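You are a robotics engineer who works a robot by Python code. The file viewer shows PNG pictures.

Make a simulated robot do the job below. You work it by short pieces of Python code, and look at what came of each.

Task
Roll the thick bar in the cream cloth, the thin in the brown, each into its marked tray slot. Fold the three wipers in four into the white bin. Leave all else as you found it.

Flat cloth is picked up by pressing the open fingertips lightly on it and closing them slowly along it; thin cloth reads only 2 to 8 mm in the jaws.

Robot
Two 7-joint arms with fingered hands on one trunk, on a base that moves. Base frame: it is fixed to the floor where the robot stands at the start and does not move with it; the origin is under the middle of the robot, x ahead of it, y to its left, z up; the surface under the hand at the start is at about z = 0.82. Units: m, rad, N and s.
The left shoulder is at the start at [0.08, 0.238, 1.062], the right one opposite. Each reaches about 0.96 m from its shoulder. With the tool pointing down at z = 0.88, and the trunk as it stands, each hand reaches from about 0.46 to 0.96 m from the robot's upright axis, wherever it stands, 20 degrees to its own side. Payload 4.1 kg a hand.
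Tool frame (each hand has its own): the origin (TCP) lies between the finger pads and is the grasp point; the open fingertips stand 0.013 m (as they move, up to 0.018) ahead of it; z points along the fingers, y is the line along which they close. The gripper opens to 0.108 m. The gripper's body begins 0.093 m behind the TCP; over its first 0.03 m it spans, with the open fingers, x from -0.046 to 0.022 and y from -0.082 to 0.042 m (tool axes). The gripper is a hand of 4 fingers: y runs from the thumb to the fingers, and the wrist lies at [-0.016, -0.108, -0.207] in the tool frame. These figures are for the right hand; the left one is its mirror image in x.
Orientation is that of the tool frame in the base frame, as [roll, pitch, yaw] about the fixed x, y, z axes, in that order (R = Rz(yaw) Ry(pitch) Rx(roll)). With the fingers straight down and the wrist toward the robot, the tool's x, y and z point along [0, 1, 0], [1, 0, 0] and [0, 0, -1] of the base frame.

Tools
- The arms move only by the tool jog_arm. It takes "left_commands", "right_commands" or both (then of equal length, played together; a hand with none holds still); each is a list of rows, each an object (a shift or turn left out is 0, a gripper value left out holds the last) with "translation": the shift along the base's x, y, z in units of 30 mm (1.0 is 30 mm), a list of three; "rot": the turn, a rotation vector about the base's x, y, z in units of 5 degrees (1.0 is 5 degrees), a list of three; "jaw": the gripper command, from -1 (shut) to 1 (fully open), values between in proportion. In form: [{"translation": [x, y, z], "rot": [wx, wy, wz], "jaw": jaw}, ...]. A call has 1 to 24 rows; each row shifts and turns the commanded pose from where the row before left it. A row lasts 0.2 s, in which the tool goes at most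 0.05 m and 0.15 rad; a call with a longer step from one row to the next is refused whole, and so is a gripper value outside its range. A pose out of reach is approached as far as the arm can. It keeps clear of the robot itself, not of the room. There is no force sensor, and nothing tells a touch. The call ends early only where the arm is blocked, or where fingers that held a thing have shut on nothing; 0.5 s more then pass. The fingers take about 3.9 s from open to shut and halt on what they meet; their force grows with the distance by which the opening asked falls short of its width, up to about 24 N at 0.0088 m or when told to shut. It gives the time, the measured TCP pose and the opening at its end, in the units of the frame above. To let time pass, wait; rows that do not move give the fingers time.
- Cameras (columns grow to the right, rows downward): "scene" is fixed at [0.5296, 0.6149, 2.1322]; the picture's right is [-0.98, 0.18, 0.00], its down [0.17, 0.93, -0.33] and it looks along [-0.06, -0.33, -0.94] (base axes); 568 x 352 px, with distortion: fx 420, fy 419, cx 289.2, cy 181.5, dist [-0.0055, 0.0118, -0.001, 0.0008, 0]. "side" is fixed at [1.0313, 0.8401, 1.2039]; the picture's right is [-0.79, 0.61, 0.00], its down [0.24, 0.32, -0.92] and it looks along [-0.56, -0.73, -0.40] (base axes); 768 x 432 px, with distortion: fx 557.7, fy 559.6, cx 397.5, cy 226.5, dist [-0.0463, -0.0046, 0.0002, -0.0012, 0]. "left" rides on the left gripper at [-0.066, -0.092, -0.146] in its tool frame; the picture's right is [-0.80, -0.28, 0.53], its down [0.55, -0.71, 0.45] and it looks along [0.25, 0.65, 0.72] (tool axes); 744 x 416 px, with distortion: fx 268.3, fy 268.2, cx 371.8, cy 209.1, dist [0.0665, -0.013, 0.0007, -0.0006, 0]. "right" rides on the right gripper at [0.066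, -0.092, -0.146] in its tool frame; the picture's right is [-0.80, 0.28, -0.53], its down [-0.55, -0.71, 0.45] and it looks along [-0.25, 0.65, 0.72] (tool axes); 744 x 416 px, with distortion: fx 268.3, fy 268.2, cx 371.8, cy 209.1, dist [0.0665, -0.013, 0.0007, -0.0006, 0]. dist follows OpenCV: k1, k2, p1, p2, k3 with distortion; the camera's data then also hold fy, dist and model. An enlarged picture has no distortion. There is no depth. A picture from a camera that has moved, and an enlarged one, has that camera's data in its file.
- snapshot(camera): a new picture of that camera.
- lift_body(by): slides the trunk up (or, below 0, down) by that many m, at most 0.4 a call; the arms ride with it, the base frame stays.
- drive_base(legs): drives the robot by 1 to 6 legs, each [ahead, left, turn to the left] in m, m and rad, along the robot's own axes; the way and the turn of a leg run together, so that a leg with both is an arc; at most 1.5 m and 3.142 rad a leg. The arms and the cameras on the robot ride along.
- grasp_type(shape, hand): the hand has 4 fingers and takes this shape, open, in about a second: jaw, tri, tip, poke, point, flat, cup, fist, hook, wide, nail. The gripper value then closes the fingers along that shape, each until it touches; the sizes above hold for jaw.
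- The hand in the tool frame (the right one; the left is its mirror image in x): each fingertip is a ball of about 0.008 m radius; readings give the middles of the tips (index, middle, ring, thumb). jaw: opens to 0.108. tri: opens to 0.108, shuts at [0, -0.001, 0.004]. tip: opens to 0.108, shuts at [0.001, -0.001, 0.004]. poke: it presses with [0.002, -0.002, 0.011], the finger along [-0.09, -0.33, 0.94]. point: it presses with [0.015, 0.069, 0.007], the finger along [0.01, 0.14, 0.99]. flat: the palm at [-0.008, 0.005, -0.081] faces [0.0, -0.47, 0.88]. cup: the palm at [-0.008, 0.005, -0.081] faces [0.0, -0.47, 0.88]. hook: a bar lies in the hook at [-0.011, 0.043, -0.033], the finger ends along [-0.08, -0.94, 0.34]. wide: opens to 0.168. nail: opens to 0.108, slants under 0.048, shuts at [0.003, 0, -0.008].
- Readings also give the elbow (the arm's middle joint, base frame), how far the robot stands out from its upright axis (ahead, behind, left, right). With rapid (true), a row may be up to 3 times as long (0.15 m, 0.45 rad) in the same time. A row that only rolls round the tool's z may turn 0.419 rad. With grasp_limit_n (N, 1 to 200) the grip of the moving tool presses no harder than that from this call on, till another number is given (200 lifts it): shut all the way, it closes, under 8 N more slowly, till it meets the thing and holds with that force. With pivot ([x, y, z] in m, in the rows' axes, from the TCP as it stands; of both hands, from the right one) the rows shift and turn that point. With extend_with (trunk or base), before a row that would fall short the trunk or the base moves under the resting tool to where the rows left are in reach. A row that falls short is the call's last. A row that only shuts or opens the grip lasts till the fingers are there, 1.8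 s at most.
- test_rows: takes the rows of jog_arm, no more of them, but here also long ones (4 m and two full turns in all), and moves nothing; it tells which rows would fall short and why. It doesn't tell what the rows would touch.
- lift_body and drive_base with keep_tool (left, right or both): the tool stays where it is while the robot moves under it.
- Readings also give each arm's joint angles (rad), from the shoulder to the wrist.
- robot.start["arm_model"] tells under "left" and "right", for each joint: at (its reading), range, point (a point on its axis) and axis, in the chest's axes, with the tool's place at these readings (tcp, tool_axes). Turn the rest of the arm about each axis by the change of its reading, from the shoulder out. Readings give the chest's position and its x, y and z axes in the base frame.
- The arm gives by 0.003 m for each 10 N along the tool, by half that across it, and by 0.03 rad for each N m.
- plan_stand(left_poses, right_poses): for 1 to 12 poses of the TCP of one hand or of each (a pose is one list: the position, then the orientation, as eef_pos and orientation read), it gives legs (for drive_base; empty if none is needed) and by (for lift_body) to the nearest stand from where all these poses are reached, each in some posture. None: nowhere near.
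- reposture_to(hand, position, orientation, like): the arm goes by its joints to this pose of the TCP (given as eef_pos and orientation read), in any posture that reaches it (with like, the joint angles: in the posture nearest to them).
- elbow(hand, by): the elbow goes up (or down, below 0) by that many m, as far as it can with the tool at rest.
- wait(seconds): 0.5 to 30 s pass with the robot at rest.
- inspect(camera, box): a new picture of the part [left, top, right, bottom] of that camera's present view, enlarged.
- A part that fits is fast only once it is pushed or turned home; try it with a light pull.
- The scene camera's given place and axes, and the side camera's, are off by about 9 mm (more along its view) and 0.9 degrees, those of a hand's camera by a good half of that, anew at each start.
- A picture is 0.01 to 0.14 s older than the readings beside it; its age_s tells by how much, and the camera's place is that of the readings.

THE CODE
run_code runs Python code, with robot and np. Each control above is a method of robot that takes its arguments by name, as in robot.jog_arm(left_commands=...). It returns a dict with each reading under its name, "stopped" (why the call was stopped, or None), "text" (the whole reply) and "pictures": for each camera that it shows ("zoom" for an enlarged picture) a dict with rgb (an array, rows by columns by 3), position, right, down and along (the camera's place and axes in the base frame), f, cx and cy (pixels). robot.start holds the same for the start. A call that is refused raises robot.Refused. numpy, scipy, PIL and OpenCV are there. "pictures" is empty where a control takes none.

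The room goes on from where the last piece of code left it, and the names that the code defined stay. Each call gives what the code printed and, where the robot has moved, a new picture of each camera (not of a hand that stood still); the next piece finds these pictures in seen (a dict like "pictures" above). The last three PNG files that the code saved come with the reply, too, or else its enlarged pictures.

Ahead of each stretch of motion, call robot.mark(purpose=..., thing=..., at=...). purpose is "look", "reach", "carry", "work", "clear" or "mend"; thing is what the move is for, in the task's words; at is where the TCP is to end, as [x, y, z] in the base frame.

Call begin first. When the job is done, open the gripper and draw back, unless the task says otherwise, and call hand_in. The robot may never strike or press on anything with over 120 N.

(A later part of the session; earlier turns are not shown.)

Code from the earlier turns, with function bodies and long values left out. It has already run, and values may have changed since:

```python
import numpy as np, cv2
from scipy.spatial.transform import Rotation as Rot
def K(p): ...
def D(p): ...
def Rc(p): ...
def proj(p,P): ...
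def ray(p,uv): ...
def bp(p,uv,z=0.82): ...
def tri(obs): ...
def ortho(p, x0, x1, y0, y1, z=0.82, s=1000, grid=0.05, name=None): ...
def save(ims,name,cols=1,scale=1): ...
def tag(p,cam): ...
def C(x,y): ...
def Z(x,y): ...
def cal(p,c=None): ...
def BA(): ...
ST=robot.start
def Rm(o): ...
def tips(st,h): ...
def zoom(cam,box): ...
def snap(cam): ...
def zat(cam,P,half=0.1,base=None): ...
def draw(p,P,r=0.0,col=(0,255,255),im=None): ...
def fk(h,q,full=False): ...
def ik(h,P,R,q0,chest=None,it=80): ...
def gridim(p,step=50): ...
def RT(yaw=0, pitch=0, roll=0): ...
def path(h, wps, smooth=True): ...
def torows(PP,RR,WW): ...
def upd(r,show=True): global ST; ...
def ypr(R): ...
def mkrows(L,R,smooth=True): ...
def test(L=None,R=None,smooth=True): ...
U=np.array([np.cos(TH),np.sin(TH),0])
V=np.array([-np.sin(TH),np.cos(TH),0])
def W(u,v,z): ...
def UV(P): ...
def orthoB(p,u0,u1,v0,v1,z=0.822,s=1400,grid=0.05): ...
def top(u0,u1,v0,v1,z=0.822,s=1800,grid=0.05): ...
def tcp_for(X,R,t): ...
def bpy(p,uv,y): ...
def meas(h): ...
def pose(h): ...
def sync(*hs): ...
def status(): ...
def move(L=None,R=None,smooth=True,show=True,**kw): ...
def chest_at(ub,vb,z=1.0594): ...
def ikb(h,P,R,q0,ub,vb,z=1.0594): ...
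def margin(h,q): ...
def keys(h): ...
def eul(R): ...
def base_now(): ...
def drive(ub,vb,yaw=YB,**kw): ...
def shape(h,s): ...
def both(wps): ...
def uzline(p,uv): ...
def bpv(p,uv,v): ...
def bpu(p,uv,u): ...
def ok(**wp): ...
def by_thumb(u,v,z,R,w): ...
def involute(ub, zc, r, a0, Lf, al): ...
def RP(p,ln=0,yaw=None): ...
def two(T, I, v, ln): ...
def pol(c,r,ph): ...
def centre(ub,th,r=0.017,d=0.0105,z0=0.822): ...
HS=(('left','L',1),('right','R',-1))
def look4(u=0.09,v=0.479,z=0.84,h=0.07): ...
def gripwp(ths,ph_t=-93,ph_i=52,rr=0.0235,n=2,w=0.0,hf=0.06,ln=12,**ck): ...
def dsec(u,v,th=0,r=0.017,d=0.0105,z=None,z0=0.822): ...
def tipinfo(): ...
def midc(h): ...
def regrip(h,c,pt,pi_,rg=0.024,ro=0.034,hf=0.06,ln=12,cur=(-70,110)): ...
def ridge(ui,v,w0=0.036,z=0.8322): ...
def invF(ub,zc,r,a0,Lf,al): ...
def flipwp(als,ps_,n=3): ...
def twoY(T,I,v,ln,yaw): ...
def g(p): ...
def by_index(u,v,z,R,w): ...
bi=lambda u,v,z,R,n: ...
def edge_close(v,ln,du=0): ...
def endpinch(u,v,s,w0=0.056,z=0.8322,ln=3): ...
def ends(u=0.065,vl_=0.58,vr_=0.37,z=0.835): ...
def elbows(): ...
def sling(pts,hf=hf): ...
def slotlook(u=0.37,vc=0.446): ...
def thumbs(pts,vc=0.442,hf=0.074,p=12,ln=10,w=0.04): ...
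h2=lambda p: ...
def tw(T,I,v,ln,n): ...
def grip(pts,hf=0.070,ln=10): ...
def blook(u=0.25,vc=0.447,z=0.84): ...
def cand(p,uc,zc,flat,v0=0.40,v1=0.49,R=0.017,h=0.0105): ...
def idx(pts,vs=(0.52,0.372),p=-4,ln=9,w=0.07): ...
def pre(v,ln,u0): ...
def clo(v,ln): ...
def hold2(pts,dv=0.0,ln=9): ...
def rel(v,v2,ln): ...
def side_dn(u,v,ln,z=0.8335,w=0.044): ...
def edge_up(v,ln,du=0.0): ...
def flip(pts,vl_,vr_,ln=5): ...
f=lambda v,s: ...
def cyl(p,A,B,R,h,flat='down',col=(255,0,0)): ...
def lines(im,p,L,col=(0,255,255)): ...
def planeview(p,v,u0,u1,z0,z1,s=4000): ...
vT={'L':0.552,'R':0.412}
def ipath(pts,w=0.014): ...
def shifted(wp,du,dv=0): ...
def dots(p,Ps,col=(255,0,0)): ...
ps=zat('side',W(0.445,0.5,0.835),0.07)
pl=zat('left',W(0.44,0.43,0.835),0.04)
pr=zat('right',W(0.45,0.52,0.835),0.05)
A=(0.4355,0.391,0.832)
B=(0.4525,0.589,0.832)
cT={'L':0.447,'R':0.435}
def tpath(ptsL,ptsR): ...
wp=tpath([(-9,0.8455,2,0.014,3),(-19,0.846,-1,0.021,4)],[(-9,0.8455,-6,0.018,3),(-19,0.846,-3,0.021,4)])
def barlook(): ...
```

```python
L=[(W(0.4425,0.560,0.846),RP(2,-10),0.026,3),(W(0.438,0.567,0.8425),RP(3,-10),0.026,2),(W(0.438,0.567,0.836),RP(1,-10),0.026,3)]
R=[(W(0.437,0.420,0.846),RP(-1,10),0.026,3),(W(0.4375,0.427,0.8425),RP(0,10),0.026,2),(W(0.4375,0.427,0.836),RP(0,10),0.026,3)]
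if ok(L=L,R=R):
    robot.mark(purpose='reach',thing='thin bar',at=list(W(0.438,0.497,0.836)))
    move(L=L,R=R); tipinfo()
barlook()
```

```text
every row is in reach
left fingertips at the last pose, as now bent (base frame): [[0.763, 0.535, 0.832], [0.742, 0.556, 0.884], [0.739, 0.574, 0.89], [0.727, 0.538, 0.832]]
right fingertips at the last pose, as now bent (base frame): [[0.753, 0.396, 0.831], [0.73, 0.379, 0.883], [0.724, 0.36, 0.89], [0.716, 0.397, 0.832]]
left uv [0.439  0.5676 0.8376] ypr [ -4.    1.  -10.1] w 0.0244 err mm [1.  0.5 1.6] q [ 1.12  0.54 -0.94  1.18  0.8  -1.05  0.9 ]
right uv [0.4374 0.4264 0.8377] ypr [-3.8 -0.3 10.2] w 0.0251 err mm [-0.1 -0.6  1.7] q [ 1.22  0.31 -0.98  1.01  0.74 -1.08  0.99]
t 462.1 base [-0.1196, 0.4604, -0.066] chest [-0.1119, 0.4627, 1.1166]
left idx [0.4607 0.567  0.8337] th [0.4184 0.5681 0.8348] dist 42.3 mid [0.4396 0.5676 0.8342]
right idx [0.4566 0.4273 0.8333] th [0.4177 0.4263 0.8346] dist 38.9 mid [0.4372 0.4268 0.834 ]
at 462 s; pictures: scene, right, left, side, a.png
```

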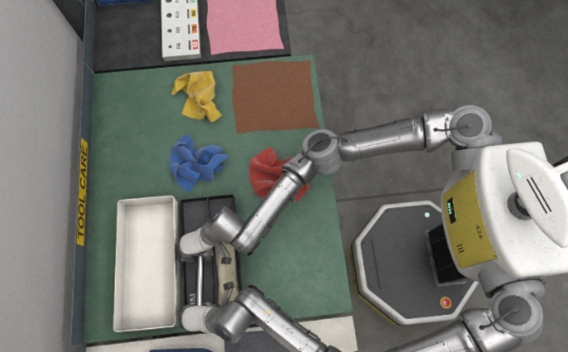

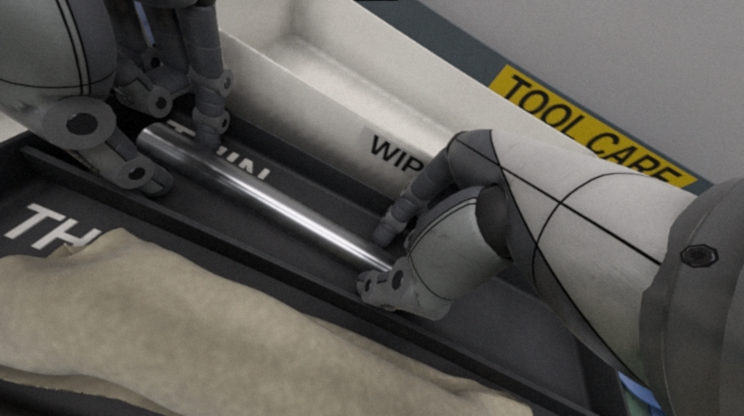

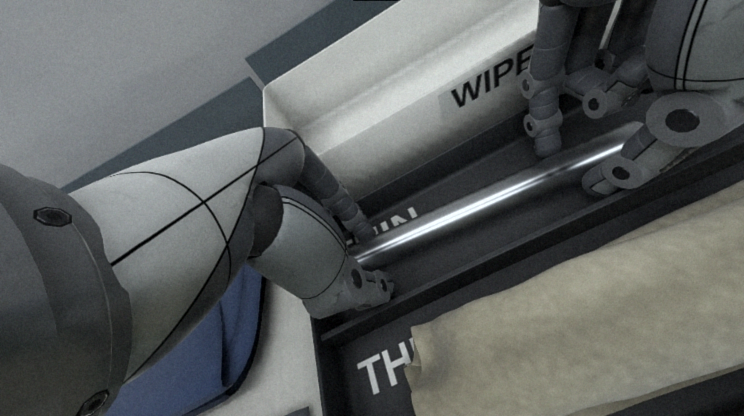

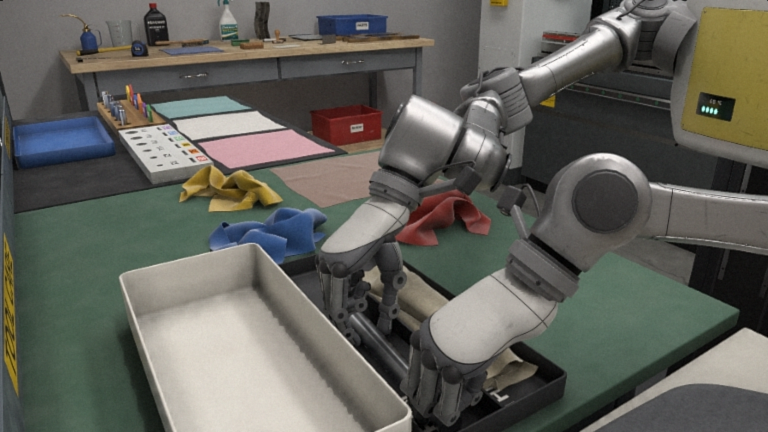

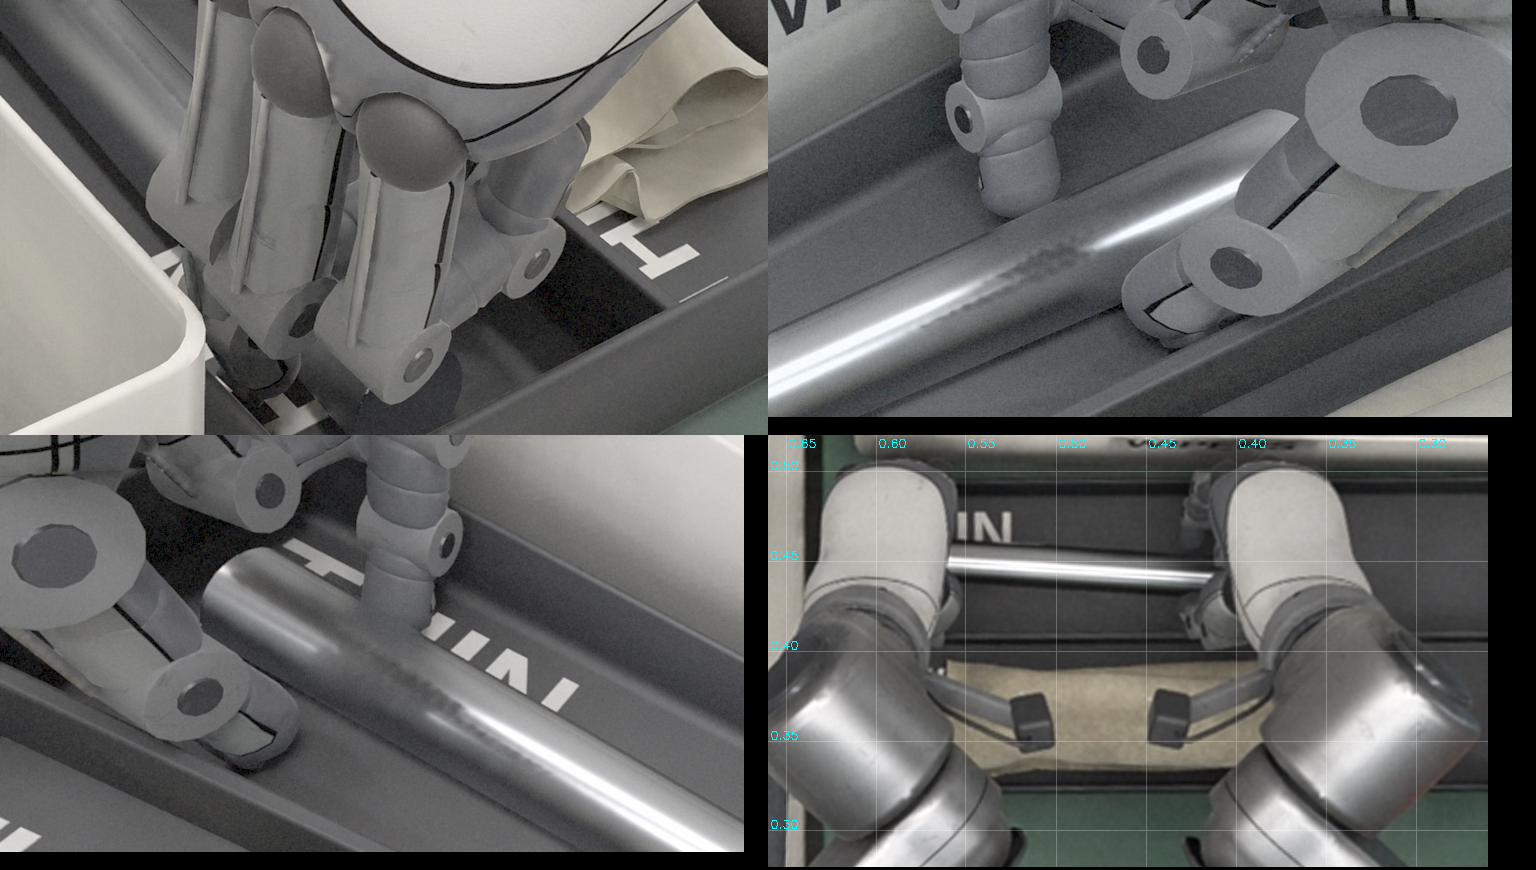

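```python
L=[(W(0.438,0.567,0.8368),None,0.012,3),(None,None,0.0,1),(None,None,0.0,1)]
R=[(W(0.4375,0.427,0.8368),None,0.012,3),(None,None,0.0,1),(None,None,0.0,1)]
move(L=L,R=R); tipinfo()
wl,wr=ST['left_gripper_width'],ST['right_gripper_width']
if min(wl,wr)>0.016:
    robot.mark(purpose='carry',thing='thin bar',at=list(W(0.235,-0.115,0.837)))
    move(L=[(W(0.438,0.567,0.850),None,0.0,4)],R=[(W(0.4375,0.427,0.850),None,0.0,4)]); tipinfo()
barlook()
```

```text
left uv [0.4389 0.5677 0.8367] ypr [ -4.1   1.  -10.1] w 0.0207 err mm [ 0.9  0.6 -0.1] q [ 1.12  0.54 -0.94  1.19  0.8  -1.05  0.9 ]
right uv [0.4371 0.4268 0.8373] ypr [-3.5  0.1 10.1] w 0.0196 err mm [-0.4 -0.1  0.5] q [ 1.22  0.32 -0.98  1.02  0.73 -1.08  1.  ]
t 464.0 base [-0.1196, 0.4604, -0.066] chest [-0.1117, 0.463, 1.1165]
left idx [0.4563 0.5661 0.8326] th [0.4226 0.5678 0.8339] dist 33.8 mid [0.4394 0.567  0.8332]
right idx [0.4526 0.429  0.8336] th [0.4205 0.4273 0.8345] dist 32.2 mid [0.4366 0.4282 0.834 ]
left uv [0.4386 0.567  0.8483] ypr [ -4.2   0.9 -10.1] w 0.0198 err mm [ 0.6 -0.1 -1.7] q [ 1.13  0.55 -0.93  1.21  0.8  -1.07  0.9 ]
right uv [0.4369 0.4266 0.8478] ypr [-3.5  0.1 10.1] w 0.0187 err mm [-0.6 -0.3 -2.2] q [ 1.23  0.33 -0.97  1.05  0.74 -1.1   1.  ]
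t 465.3 base [-0.1197, 0.4604, -0.066] chest [-0.1101, 0.4627, 1.1165]
left idx [0.4558 0.5657 0.8443] th [0.4223 0.5671 0.8455] dist 33.6 mid [0.439  0.5664 0.8449]
right idx [0.4526 0.428  0.8446] th [0.4203 0.4271 0.845 ] dist 32.3 mid [0.4364 0.4276 0.8448]
at 465 s; pictures: scene, right, left, side, a.png
```

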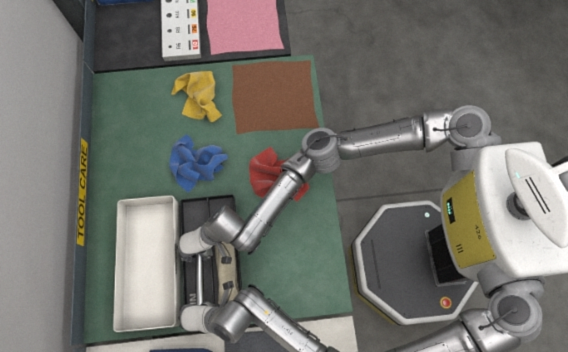

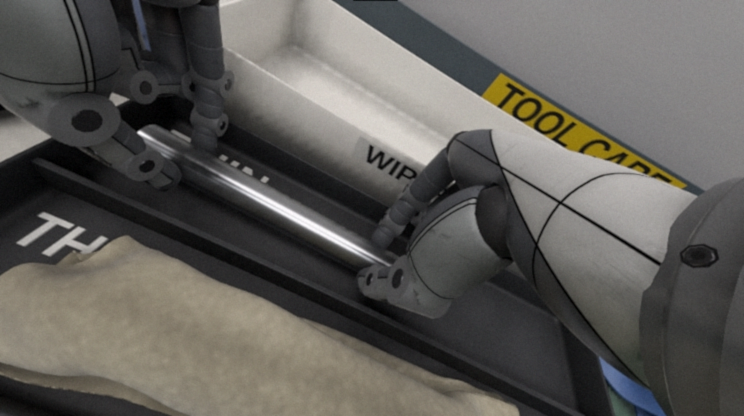

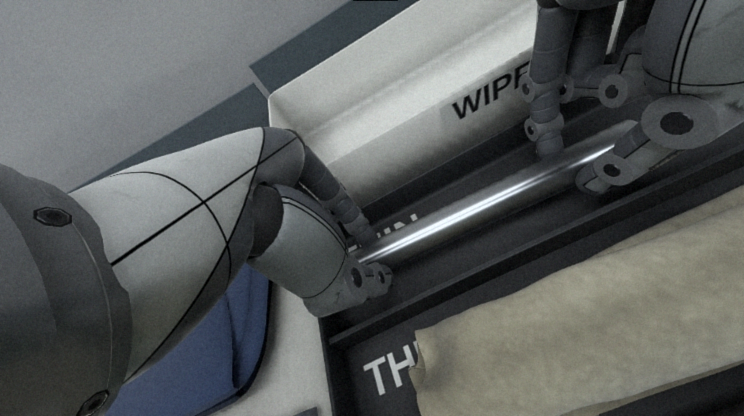

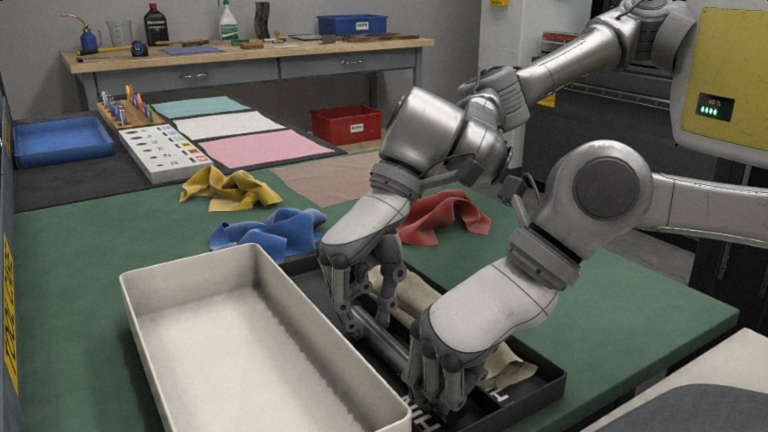

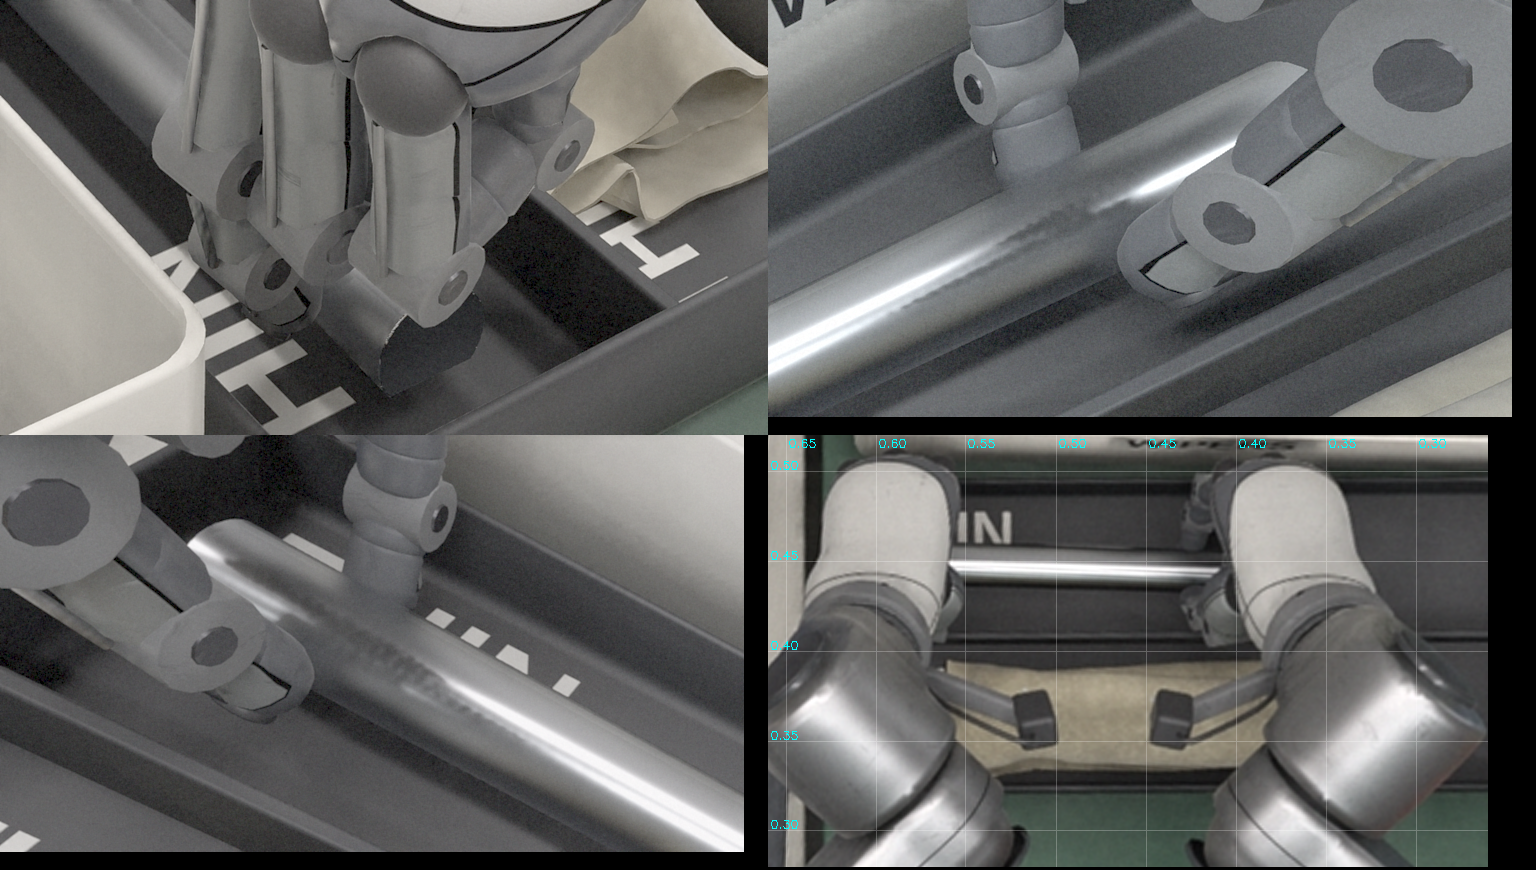

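```python
L=[(W(0.437,0.567,0.895),RP(0,-10),0.0,4),(W(0.40,0.52,0.945),RP(0,-10),0.0,6)]
R=[(W(0.436,0.427,0.895),RP(0,10),0.0,4),(W(0.40,0.38,0.945),RP(0,10),0.0,6)]
if ok(L=L,R=R):
    move(L=L,R=R); tipinfo()
    if min(ST['left_gripper_width'],ST['right_gripper_width'])>0.017:
        drive(-0.57,-0.118); status(); tipinfo(); elbows()
save([top(-0.05,0.35,-0.33,0.1)],'a.png')
```

```text
every row is in reach
left fingertips at the last pose, as now bent (base frame): [[0.722, 0.49, 0.941], [0.704, 0.512, 1.006], [0.703, 0.531, 1.01], [0.689, 0.493, 0.942]]
right fingertips at the last pose, as now bent (base frame): [[0.71, 0.353, 0.94], [0.69, 0.333, 1.005], [0.687, 0.314, 1.009], [0.677, 0.354, 0.941]]
left uv [0.4008 0.5201 0.9451] ypr [ -3.7   0.1 -10.1] w 0.0198 err mm [0.8 0.1 0.1] q [ 1.23  0.58 -0.89  1.42  0.84 -1.31  1.03]
right uv [0.3998 0.3796 0.9441] ypr [-3.9 -0.  10.1] w 0.0183 err mm [-0.2 -0.4 -0.9] q [ 1.24  0.52 -0.88  1.39  0.8  -1.33  1.05]
t 468.5 base [-0.1196, 0.4604, -0.066] chest [-0.1102, 0.4624, 1.1175]
left idx [0.4179 0.519  0.9409] th [0.3845 0.5201 0.9425] dist 33.5 mid [0.4012 0.5196 0.9417]
right idx [0.4155 0.3808 0.9409] th [0.3832 0.3802 0.9414] dist 32.3 mid [0.3994 0.3805 0.9412]
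base uv [-0.5712 -0.0956  0.    ] -4.010704565915763
left uv [ 0.2482 -0.019   0.9449] ypr [ -4.2   0.1 -10.1] w 0.0191 err mm [0. 0. 0.] q [ 1.23  0.58 -0.89  1.42  0.84 -1.3   1.03]
right uv [ 0.2462 -0.1593  0.9446] ypr [-4.3  0.  10.1] w 0.0183 err mm [0. 0. 0.] q [ 1.24  0.52 -0.88  1.39  0.8  -1.33  1.05]
t 472.4 base [-0.3063, -0.0572, -0.07] chest [-0.2985, -0.0597, 1.1175]
left idx [ 0.2653 -0.0202  0.9407] th [ 0.2319 -0.0188  0.9423] dist 33.5 mid [ 0.2486 -0.0195  0.9415]
right idx [ 0.2619 -0.1582  0.9414] th [ 0.2296 -0.1586  0.9419] dist 32.3 mid [ 0.2458 -0.1584  0.9416]
left elbow [-0.1187  0.2456  1.054 ]
right elbow [-0.118  -0.4238  1.048 ]
at 472 s; pictures: scene, right, left, side, a.png
```

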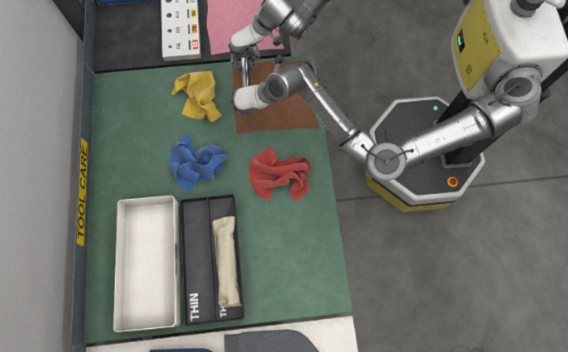

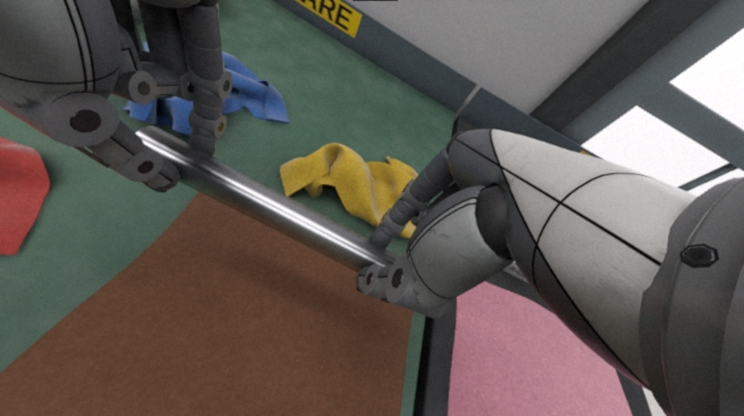

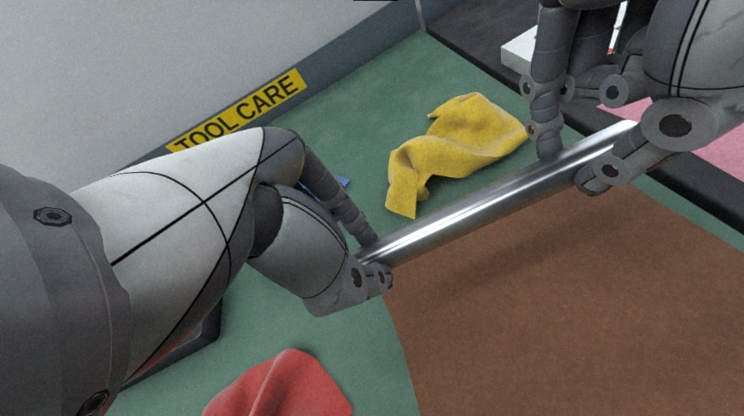

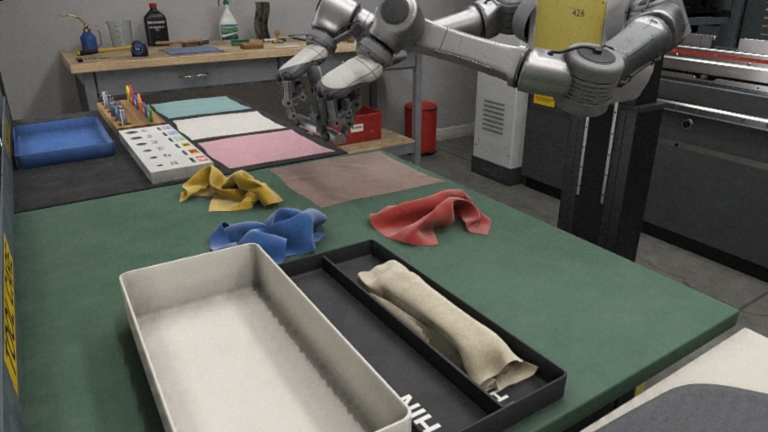

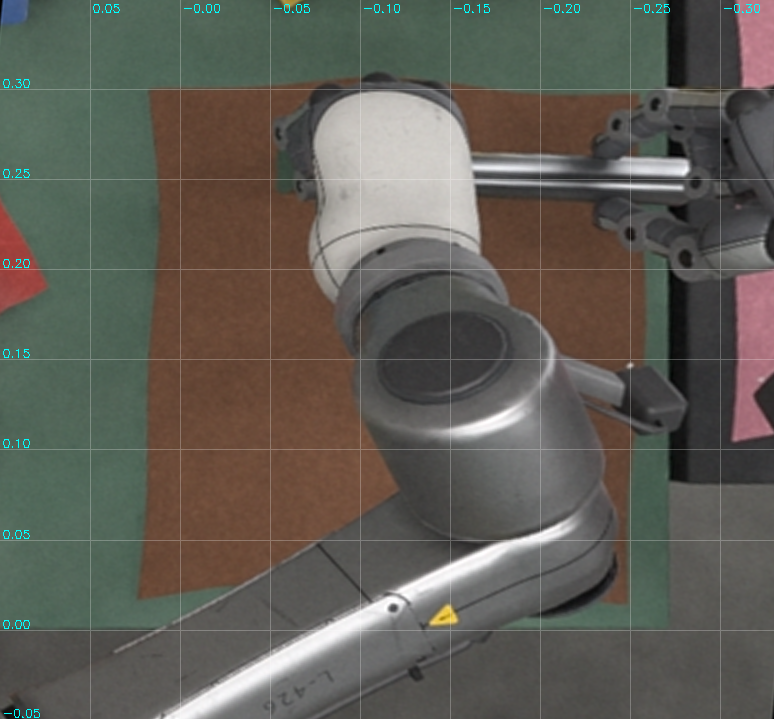

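```python
pl=zat('left',W(0.246,-0.15,0.94),0.05); pr=zat('right',W(0.248,-0.03,0.94),0.05); ps=zat('side',W(0.248,-0.03,0.94),0.03)
A=(0.2485,-0.196,0.9395);B=(0.252,0.003,0.9395)
save([cyl(p,A,B,0.011,0.0068) for p in(ps,pl,pr)],'a.png',2)
def barpose(h,uE,zE,al,p,w,n,vE=-0.216,dl=0.0045):
    s=0.177 if h=='L' else 0.037
    Q=Rot.from_rotvec(U*np.radians(al)).as_matrix(); R=Q@RP(p,-10 if h=='L' else 10)
    return (W(uE,vE,zE)+Q@(s*V)-R@np.array([0,0,dl]),R,w,n)
dnL=[barpose('L',0.238,0.86,0,0,0,6),barpose('L',0.238,0.8295,0,0,0,5)]
dnR=[barpose('R',0.238,0.86,0,0,0,6),barpose('R',0.238,0.8295,0,0,0,5)]
twL=[barpose('L',0.238,0.8295,0,0,0,2),barpose('L',0.233,0.832,4,25,0,4),barpose('L',0.229,0.833,7,55,0,5)]
twR=[barpose('R',0.238,0.8295,0,0,0.032,2),barpose('R',0.233,0.832,4,-5,0.034,4),barpose('R',0.229,0.833,7,-10,0.034,5)]
print(UV(dnL[-1][0]),UV(twL[-1][0]),UV(twR[-1][0]))
ok(L=dnL+twL,R=dnR+twR)
```

```text
[ 0.238  -0.0382  0.8339] [ 0.2254 -0.0399  0.8572] [ 0.2298 -0.1806  0.8417]
every row is in reach
left fingertips at the last pose, as now bent (base frame): [[0.505, -0.058, 0.868], [0.442, -0.036, 0.893], [0.439, -0.017, 0.895], [0.485, -0.053, 0.843]]
right fingertips at the last pose, as now bent (base frame): [[0.503, -0.194, 0.835], [0.493, -0.223, 0.899], [0.491, -0.242, 0.901], [0.47, -0.194, 0.841]]
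at 472 s; pictures: scene, side, a.png
```

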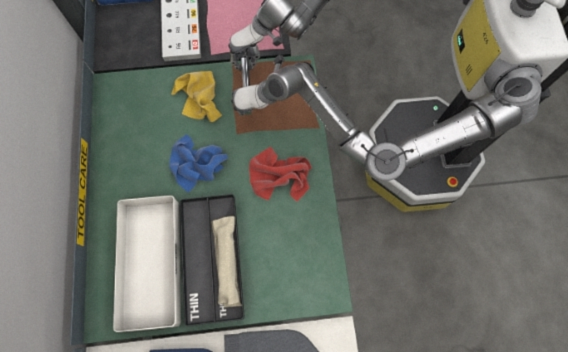

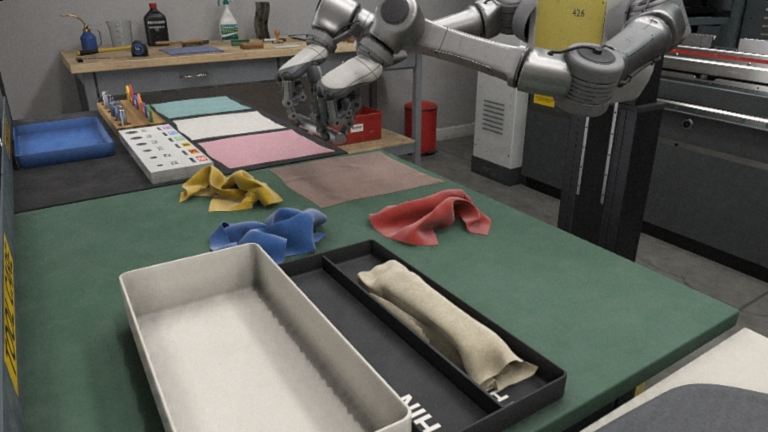

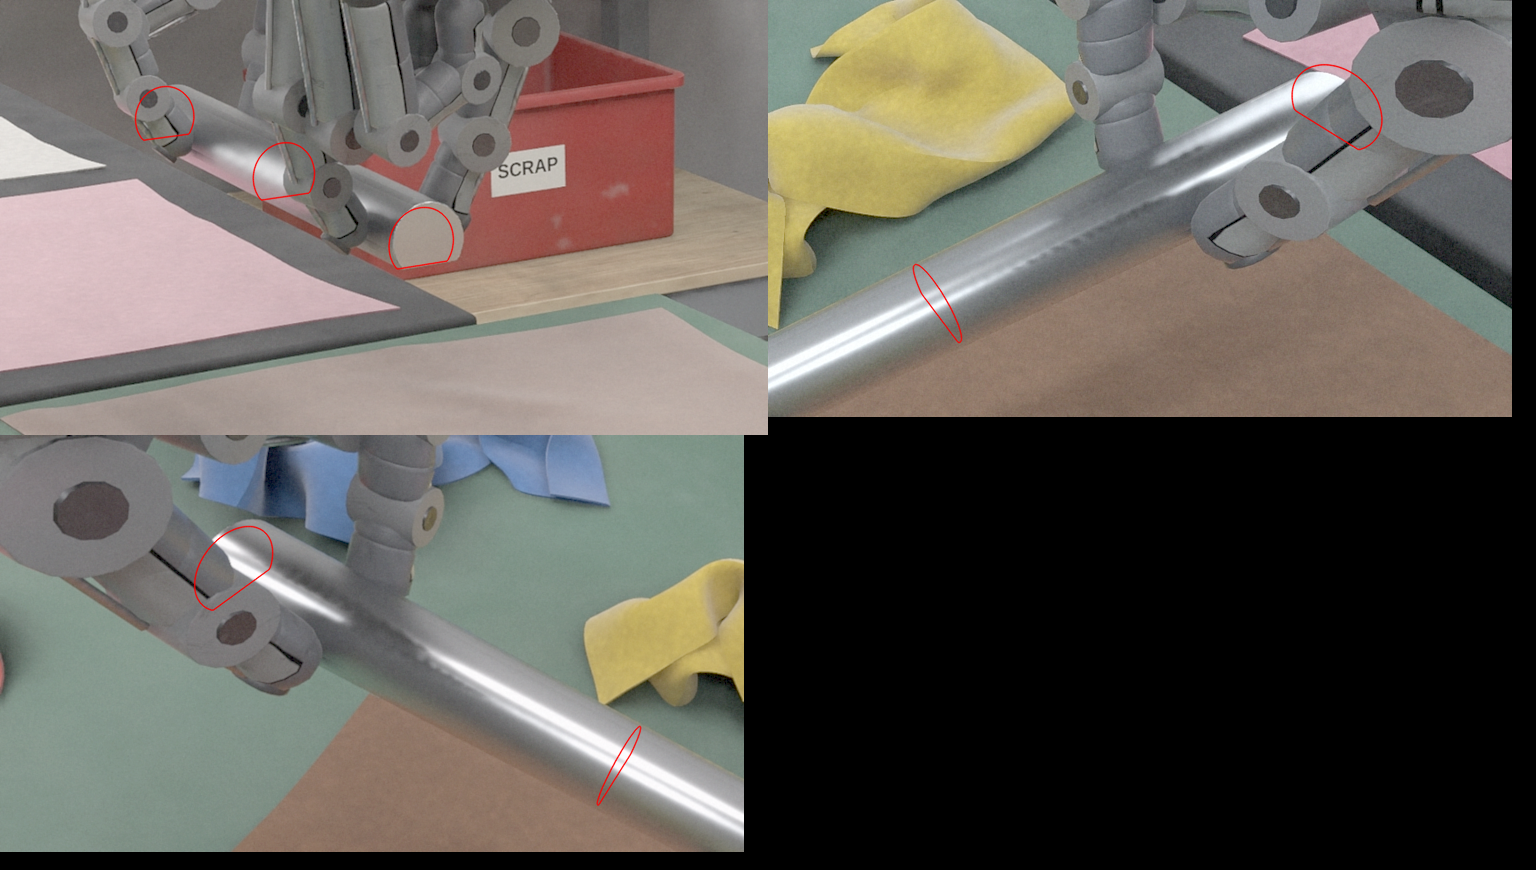

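```python
move(L=dnL,R=dnR); tipinfo()
robot.mark(purpose='work',thing='thin bar',at=list(twL[-1][0]))
move(L=twL,R=twR); tipinfo(); elbows()
def tlook(u=0.23,vc=-0.116,z=0.84,h=0.07):
    save([g(zat('side',W(u,vc+0.05,z),0.045)),top(u-0.13,u+0.11,vc-0.2,vc+0.2),g(zat('left',W(u,vc-0.02,z),h)),g(zat('right',W(u,vc+0.02,z),h))],'a.png',2)
tlook()
```

```text
left uv [ 0.2381 -0.0387  0.834 ] ypr [ -3.8  -0.  -10.1] w 0.0196 err mm [ 0.1 -0.5  0.1] q [ 1.09  0.51 -0.97  1.38  0.69 -1.18  1.1 ]
right uv [ 0.2373 -0.1797  0.8348] ypr [-3.9  0.  10.2] w 0.0183 err mm [-0.7  0.1  0.9] q [ 1.07  0.52 -0.93  1.39  0.7  -1.18  1.06]
t 476.0 base [-0.3062, -0.0572, -0.07] chest [-0.299, -0.06, 1.1167]
left idx [ 0.2552 -0.0398  0.8297] th [ 0.2218 -0.0386  0.8315] dist 33.5 mid [ 0.2385 -0.0392  0.8306]
right idx [ 0.253  -0.1785  0.8316] th [ 0.2207 -0.1791  0.8321] dist 32.3 mid [ 0.2368 -0.1788  0.8318]
STOPPED stopped in row 11 (left hand): the arm was blocked; the commanded pose is now the measured one
['stopped in row 11 (left hand): the arm was blocked; the commanded pose is now the measured one']
left uv [ 0.2256 -0.0398  0.8585] ypr [-11.   46.8  -0.1] w 0.0185 err mm [0. 0. 0.] q [ 0.77  0.51 -1.    1.52 -0.55 -0.87  1.53]
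right uv [ 0.229  -0.1803  0.8419] ypr [-5.5 -9.1 16.2] w 0.0352 err mm [0. 0. 0.] q [ 1.1   0.52 -0.86  1.31  0.92 -1.22  0.97]
t 479.5 base [-0.3064, -0.0571, -0.07] chest [-0.301, -0.0595, 1.117]
left idx [ 0.2403 -0.0421  0.868 ] th [ 0.2164 -0.0382  0.8449] dist 33.5 mid [ 0.2284 -0.0402  0.8564]
right idx [ 0.2534 -0.179   0.8349] th [ 0.2037 -0.1812  0.8423] dist 50.3 mid [ 0.2286 -0.1801  0.8386]
left elbow [-0.2052  0.2659  0.891 ]
right elbow [-0.136  -0.4381  0.999 ]
at 480 s; pictures: scene, right, left, side, a.png
```

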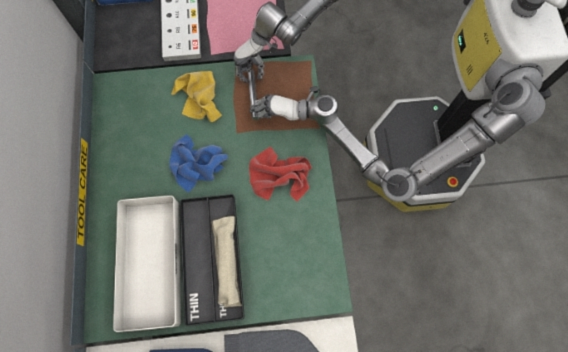

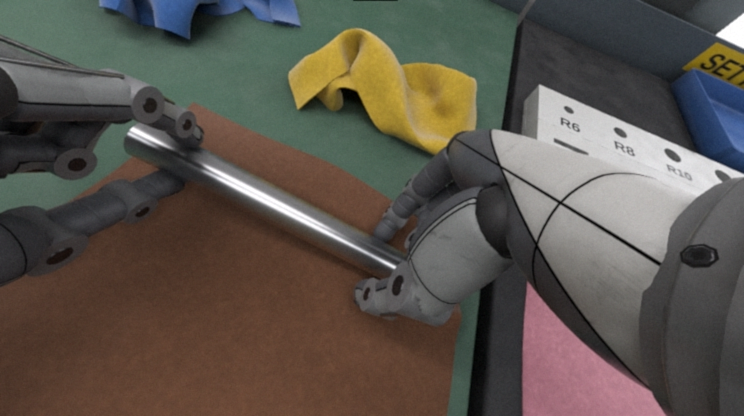

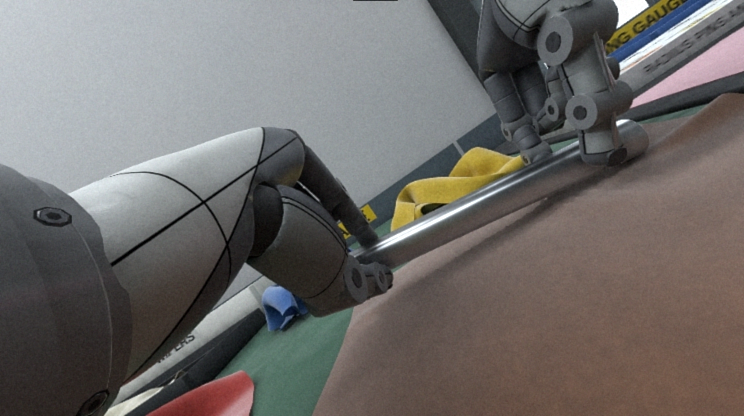

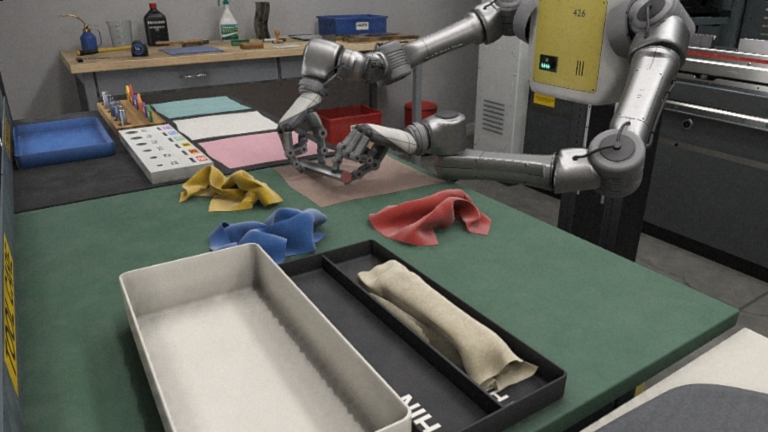

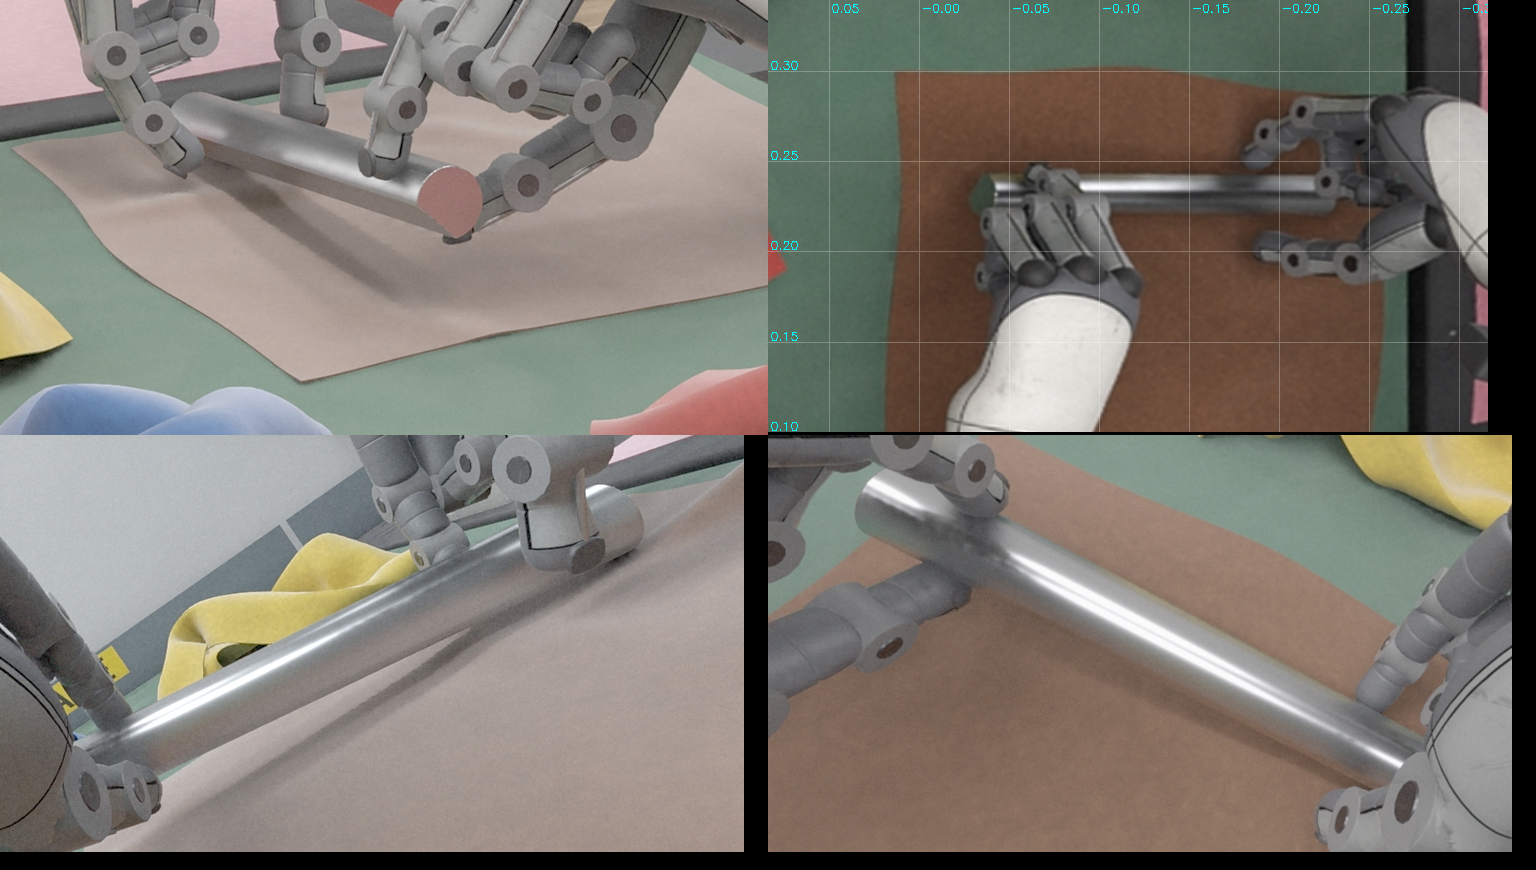

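```python
bp_=lambda h,u,z,al,p,w,n,dl=0.003: barpose(h,u,z,al,p,w,n,dl=dl)
R=[bp_('R',0.2295,0.834,7,-22,0.024,4),(None,None,0.012,2),(None,None,0.0,1),(None,None,0.0,1)]
if ok(R=R):
    robot.mark(purpose='work',thing='thin bar',at=list(R[0][0]))
    move(R=R); tipinfo()
tlook()
```

```text
every row is in reach
right fingertips at the last pose, as now bent (base frame): [[0.511, -0.195, 0.827], [0.502, -0.221, 0.884], [0.499, -0.24, 0.889], [0.465, -0.196, 0.846]]
left uv [ 0.2256 -0.0401  0.859 ] ypr [-11.   46.9  -0.1] w 0.0183 err mm [0. 0. 0.] q [ 0.77  0.51 -1.    1.52 -0.55 -0.87  1.54]
right uv [ 0.2312 -0.1811  0.8407] ypr [ -7.6 -22.7  15.8] w 0.0207 err mm [ 0.5 -1.  -0.5] q [ 1.23  0.42 -0.84  1.    1.15 -1.34  0.77]
t 482.2 base [-0.3063, -0.0572, -0.07] chest [-0.3003, -0.0597, 1.1171]
left idx [ 0.2399 -0.0425  0.8683] th [ 0.2164 -0.0385  0.8454] dist 33.1 mid [ 0.2282 -0.0405  0.8568]
right idx [ 0.2448 -0.179   0.8323] th [ 0.2182 -0.1813  0.8442] dist 29.2 mid [ 0.2315 -0.1801  0.8382]
at 482 s; pictures: scene, right, side, a.png
```

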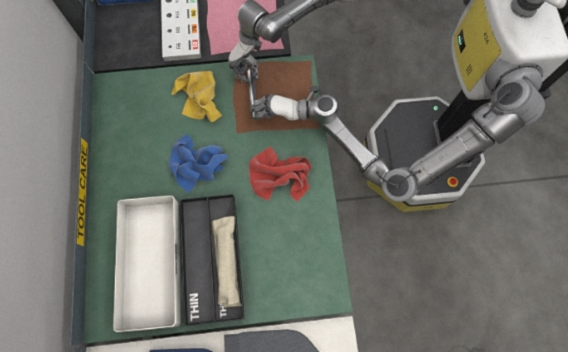

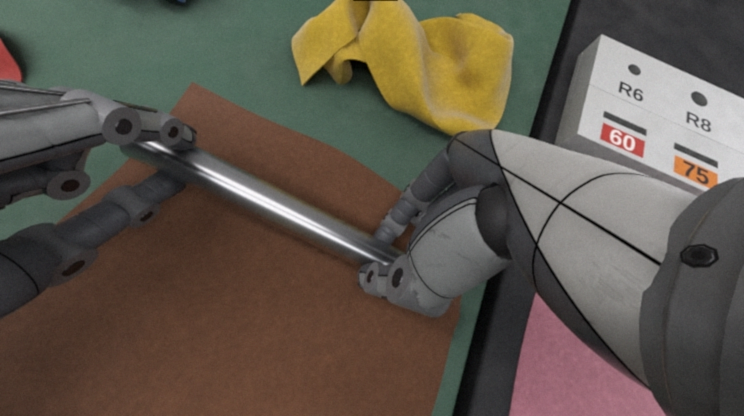

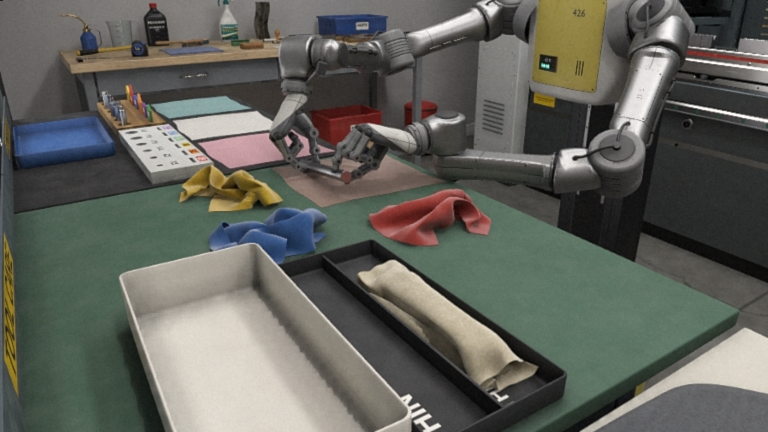

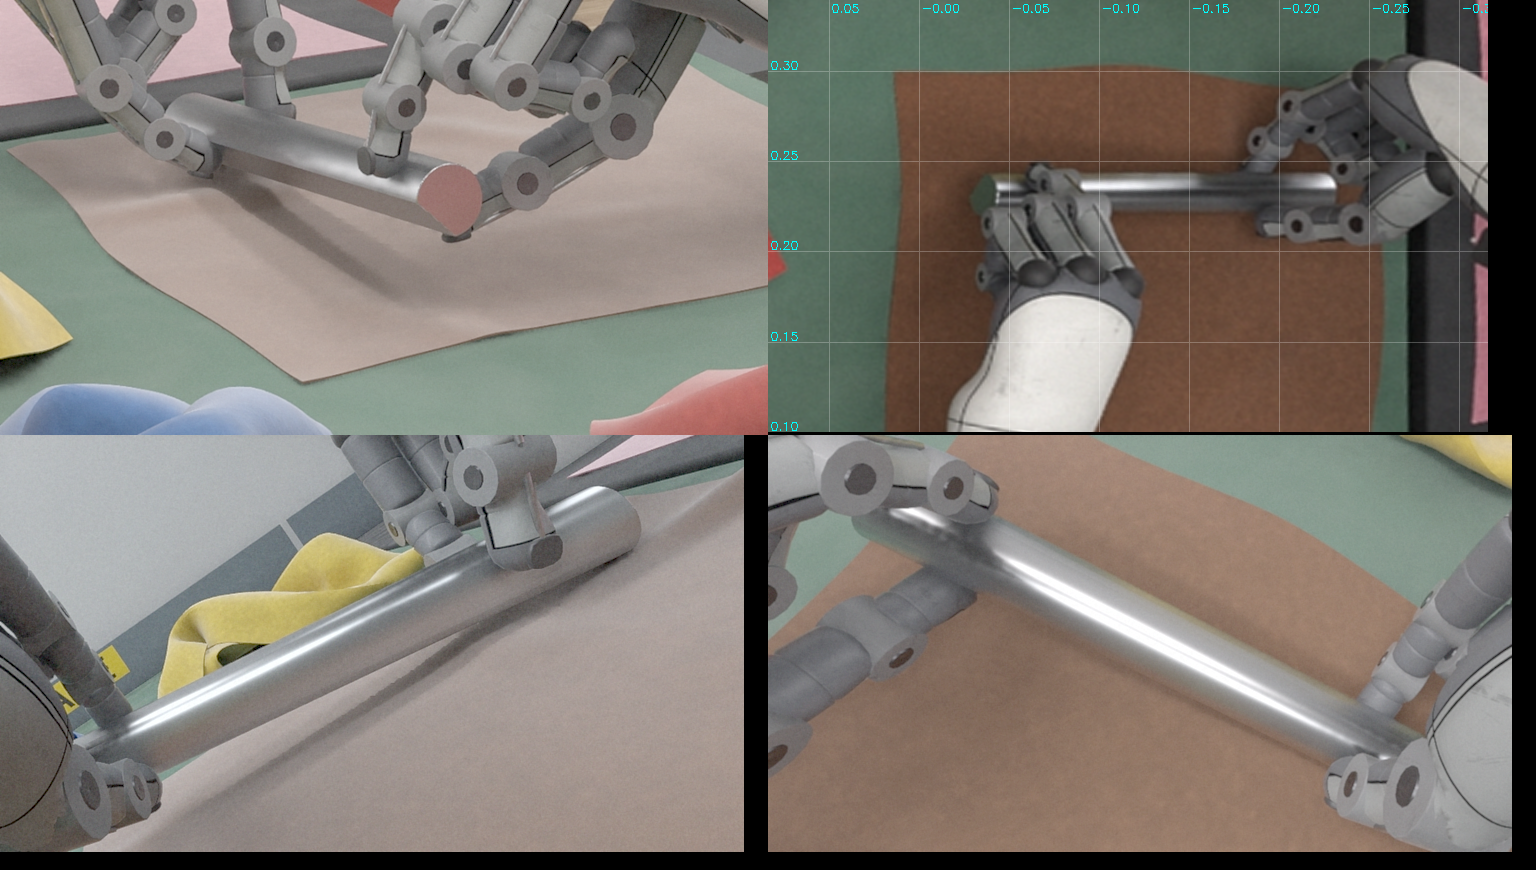

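```python
L=[bp_('L',0.2295,0.8335,6.5,44,0.0195,2),bp_('L',0.230,0.8335,3,28,0.0195,3),bp_('L',0.231,0.8335,1,14,0.0195,3),bp_('L',0.231,0.8335,0,4,0.0195,3)]
R=[bp_('R',0.230,0.834,6.5,-21,0.0,2),bp_('R',0.230,0.834,3,-12,0.0,3),bp_('R',0.231,0.834,1,-2,0.0,3),bp_('R',0.231,0.834,0,8,0.0,3)]
if ok(L=L,R=R):
    move(L=L,R=R); tipinfo()
tlook()
```

```text
every row is in reach
left fingertips at the last pose, as now bent (base frame): [[0.515, -0.056, 0.833], [0.493, -0.033, 0.897], [0.492, -0.014, 0.901], [0.483, -0.053, 0.833]]
right fingertips at the last pose, as now bent (base frame): [[0.505, -0.196, 0.835], [0.476, -0.214, 0.896], [0.472, -0.233, 0.9], [0.476, -0.194, 0.832]]
left uv [ 0.2317 -0.0385  0.8358] ypr [ -4.5   4.2 -10.4] w 0.0194 err mm [ 0.9 -0.1 -0.6] q [ 1.05  0.53 -0.98  1.46  0.59 -1.15  1.16]
right uv [ 0.2314 -0.181   0.8358] ypr [-2.5  8.4  9.5] w 0.0194 err mm [ 0.7 -1.6 -1.1] q [ 1.    0.55 -0.96  1.5   0.5  -1.12  1.16]
t 484.9 base [-0.3063, -0.0572, -0.07] chest [-0.2994, -0.0599, 1.117]
left idx [ 0.2464 -0.0406  0.8328] th [ 0.2143 -0.0398  0.8316] dist 32.1 mid [ 0.2304 -0.0402  0.8322]
right idx [ 0.2466 -0.1792  0.8355] th [ 0.2172 -0.1808  0.8321] dist 29.6 mid [ 0.2319 -0.18    0.8338]
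at 485 s; pictures: scene, right, left, side, a.png
```

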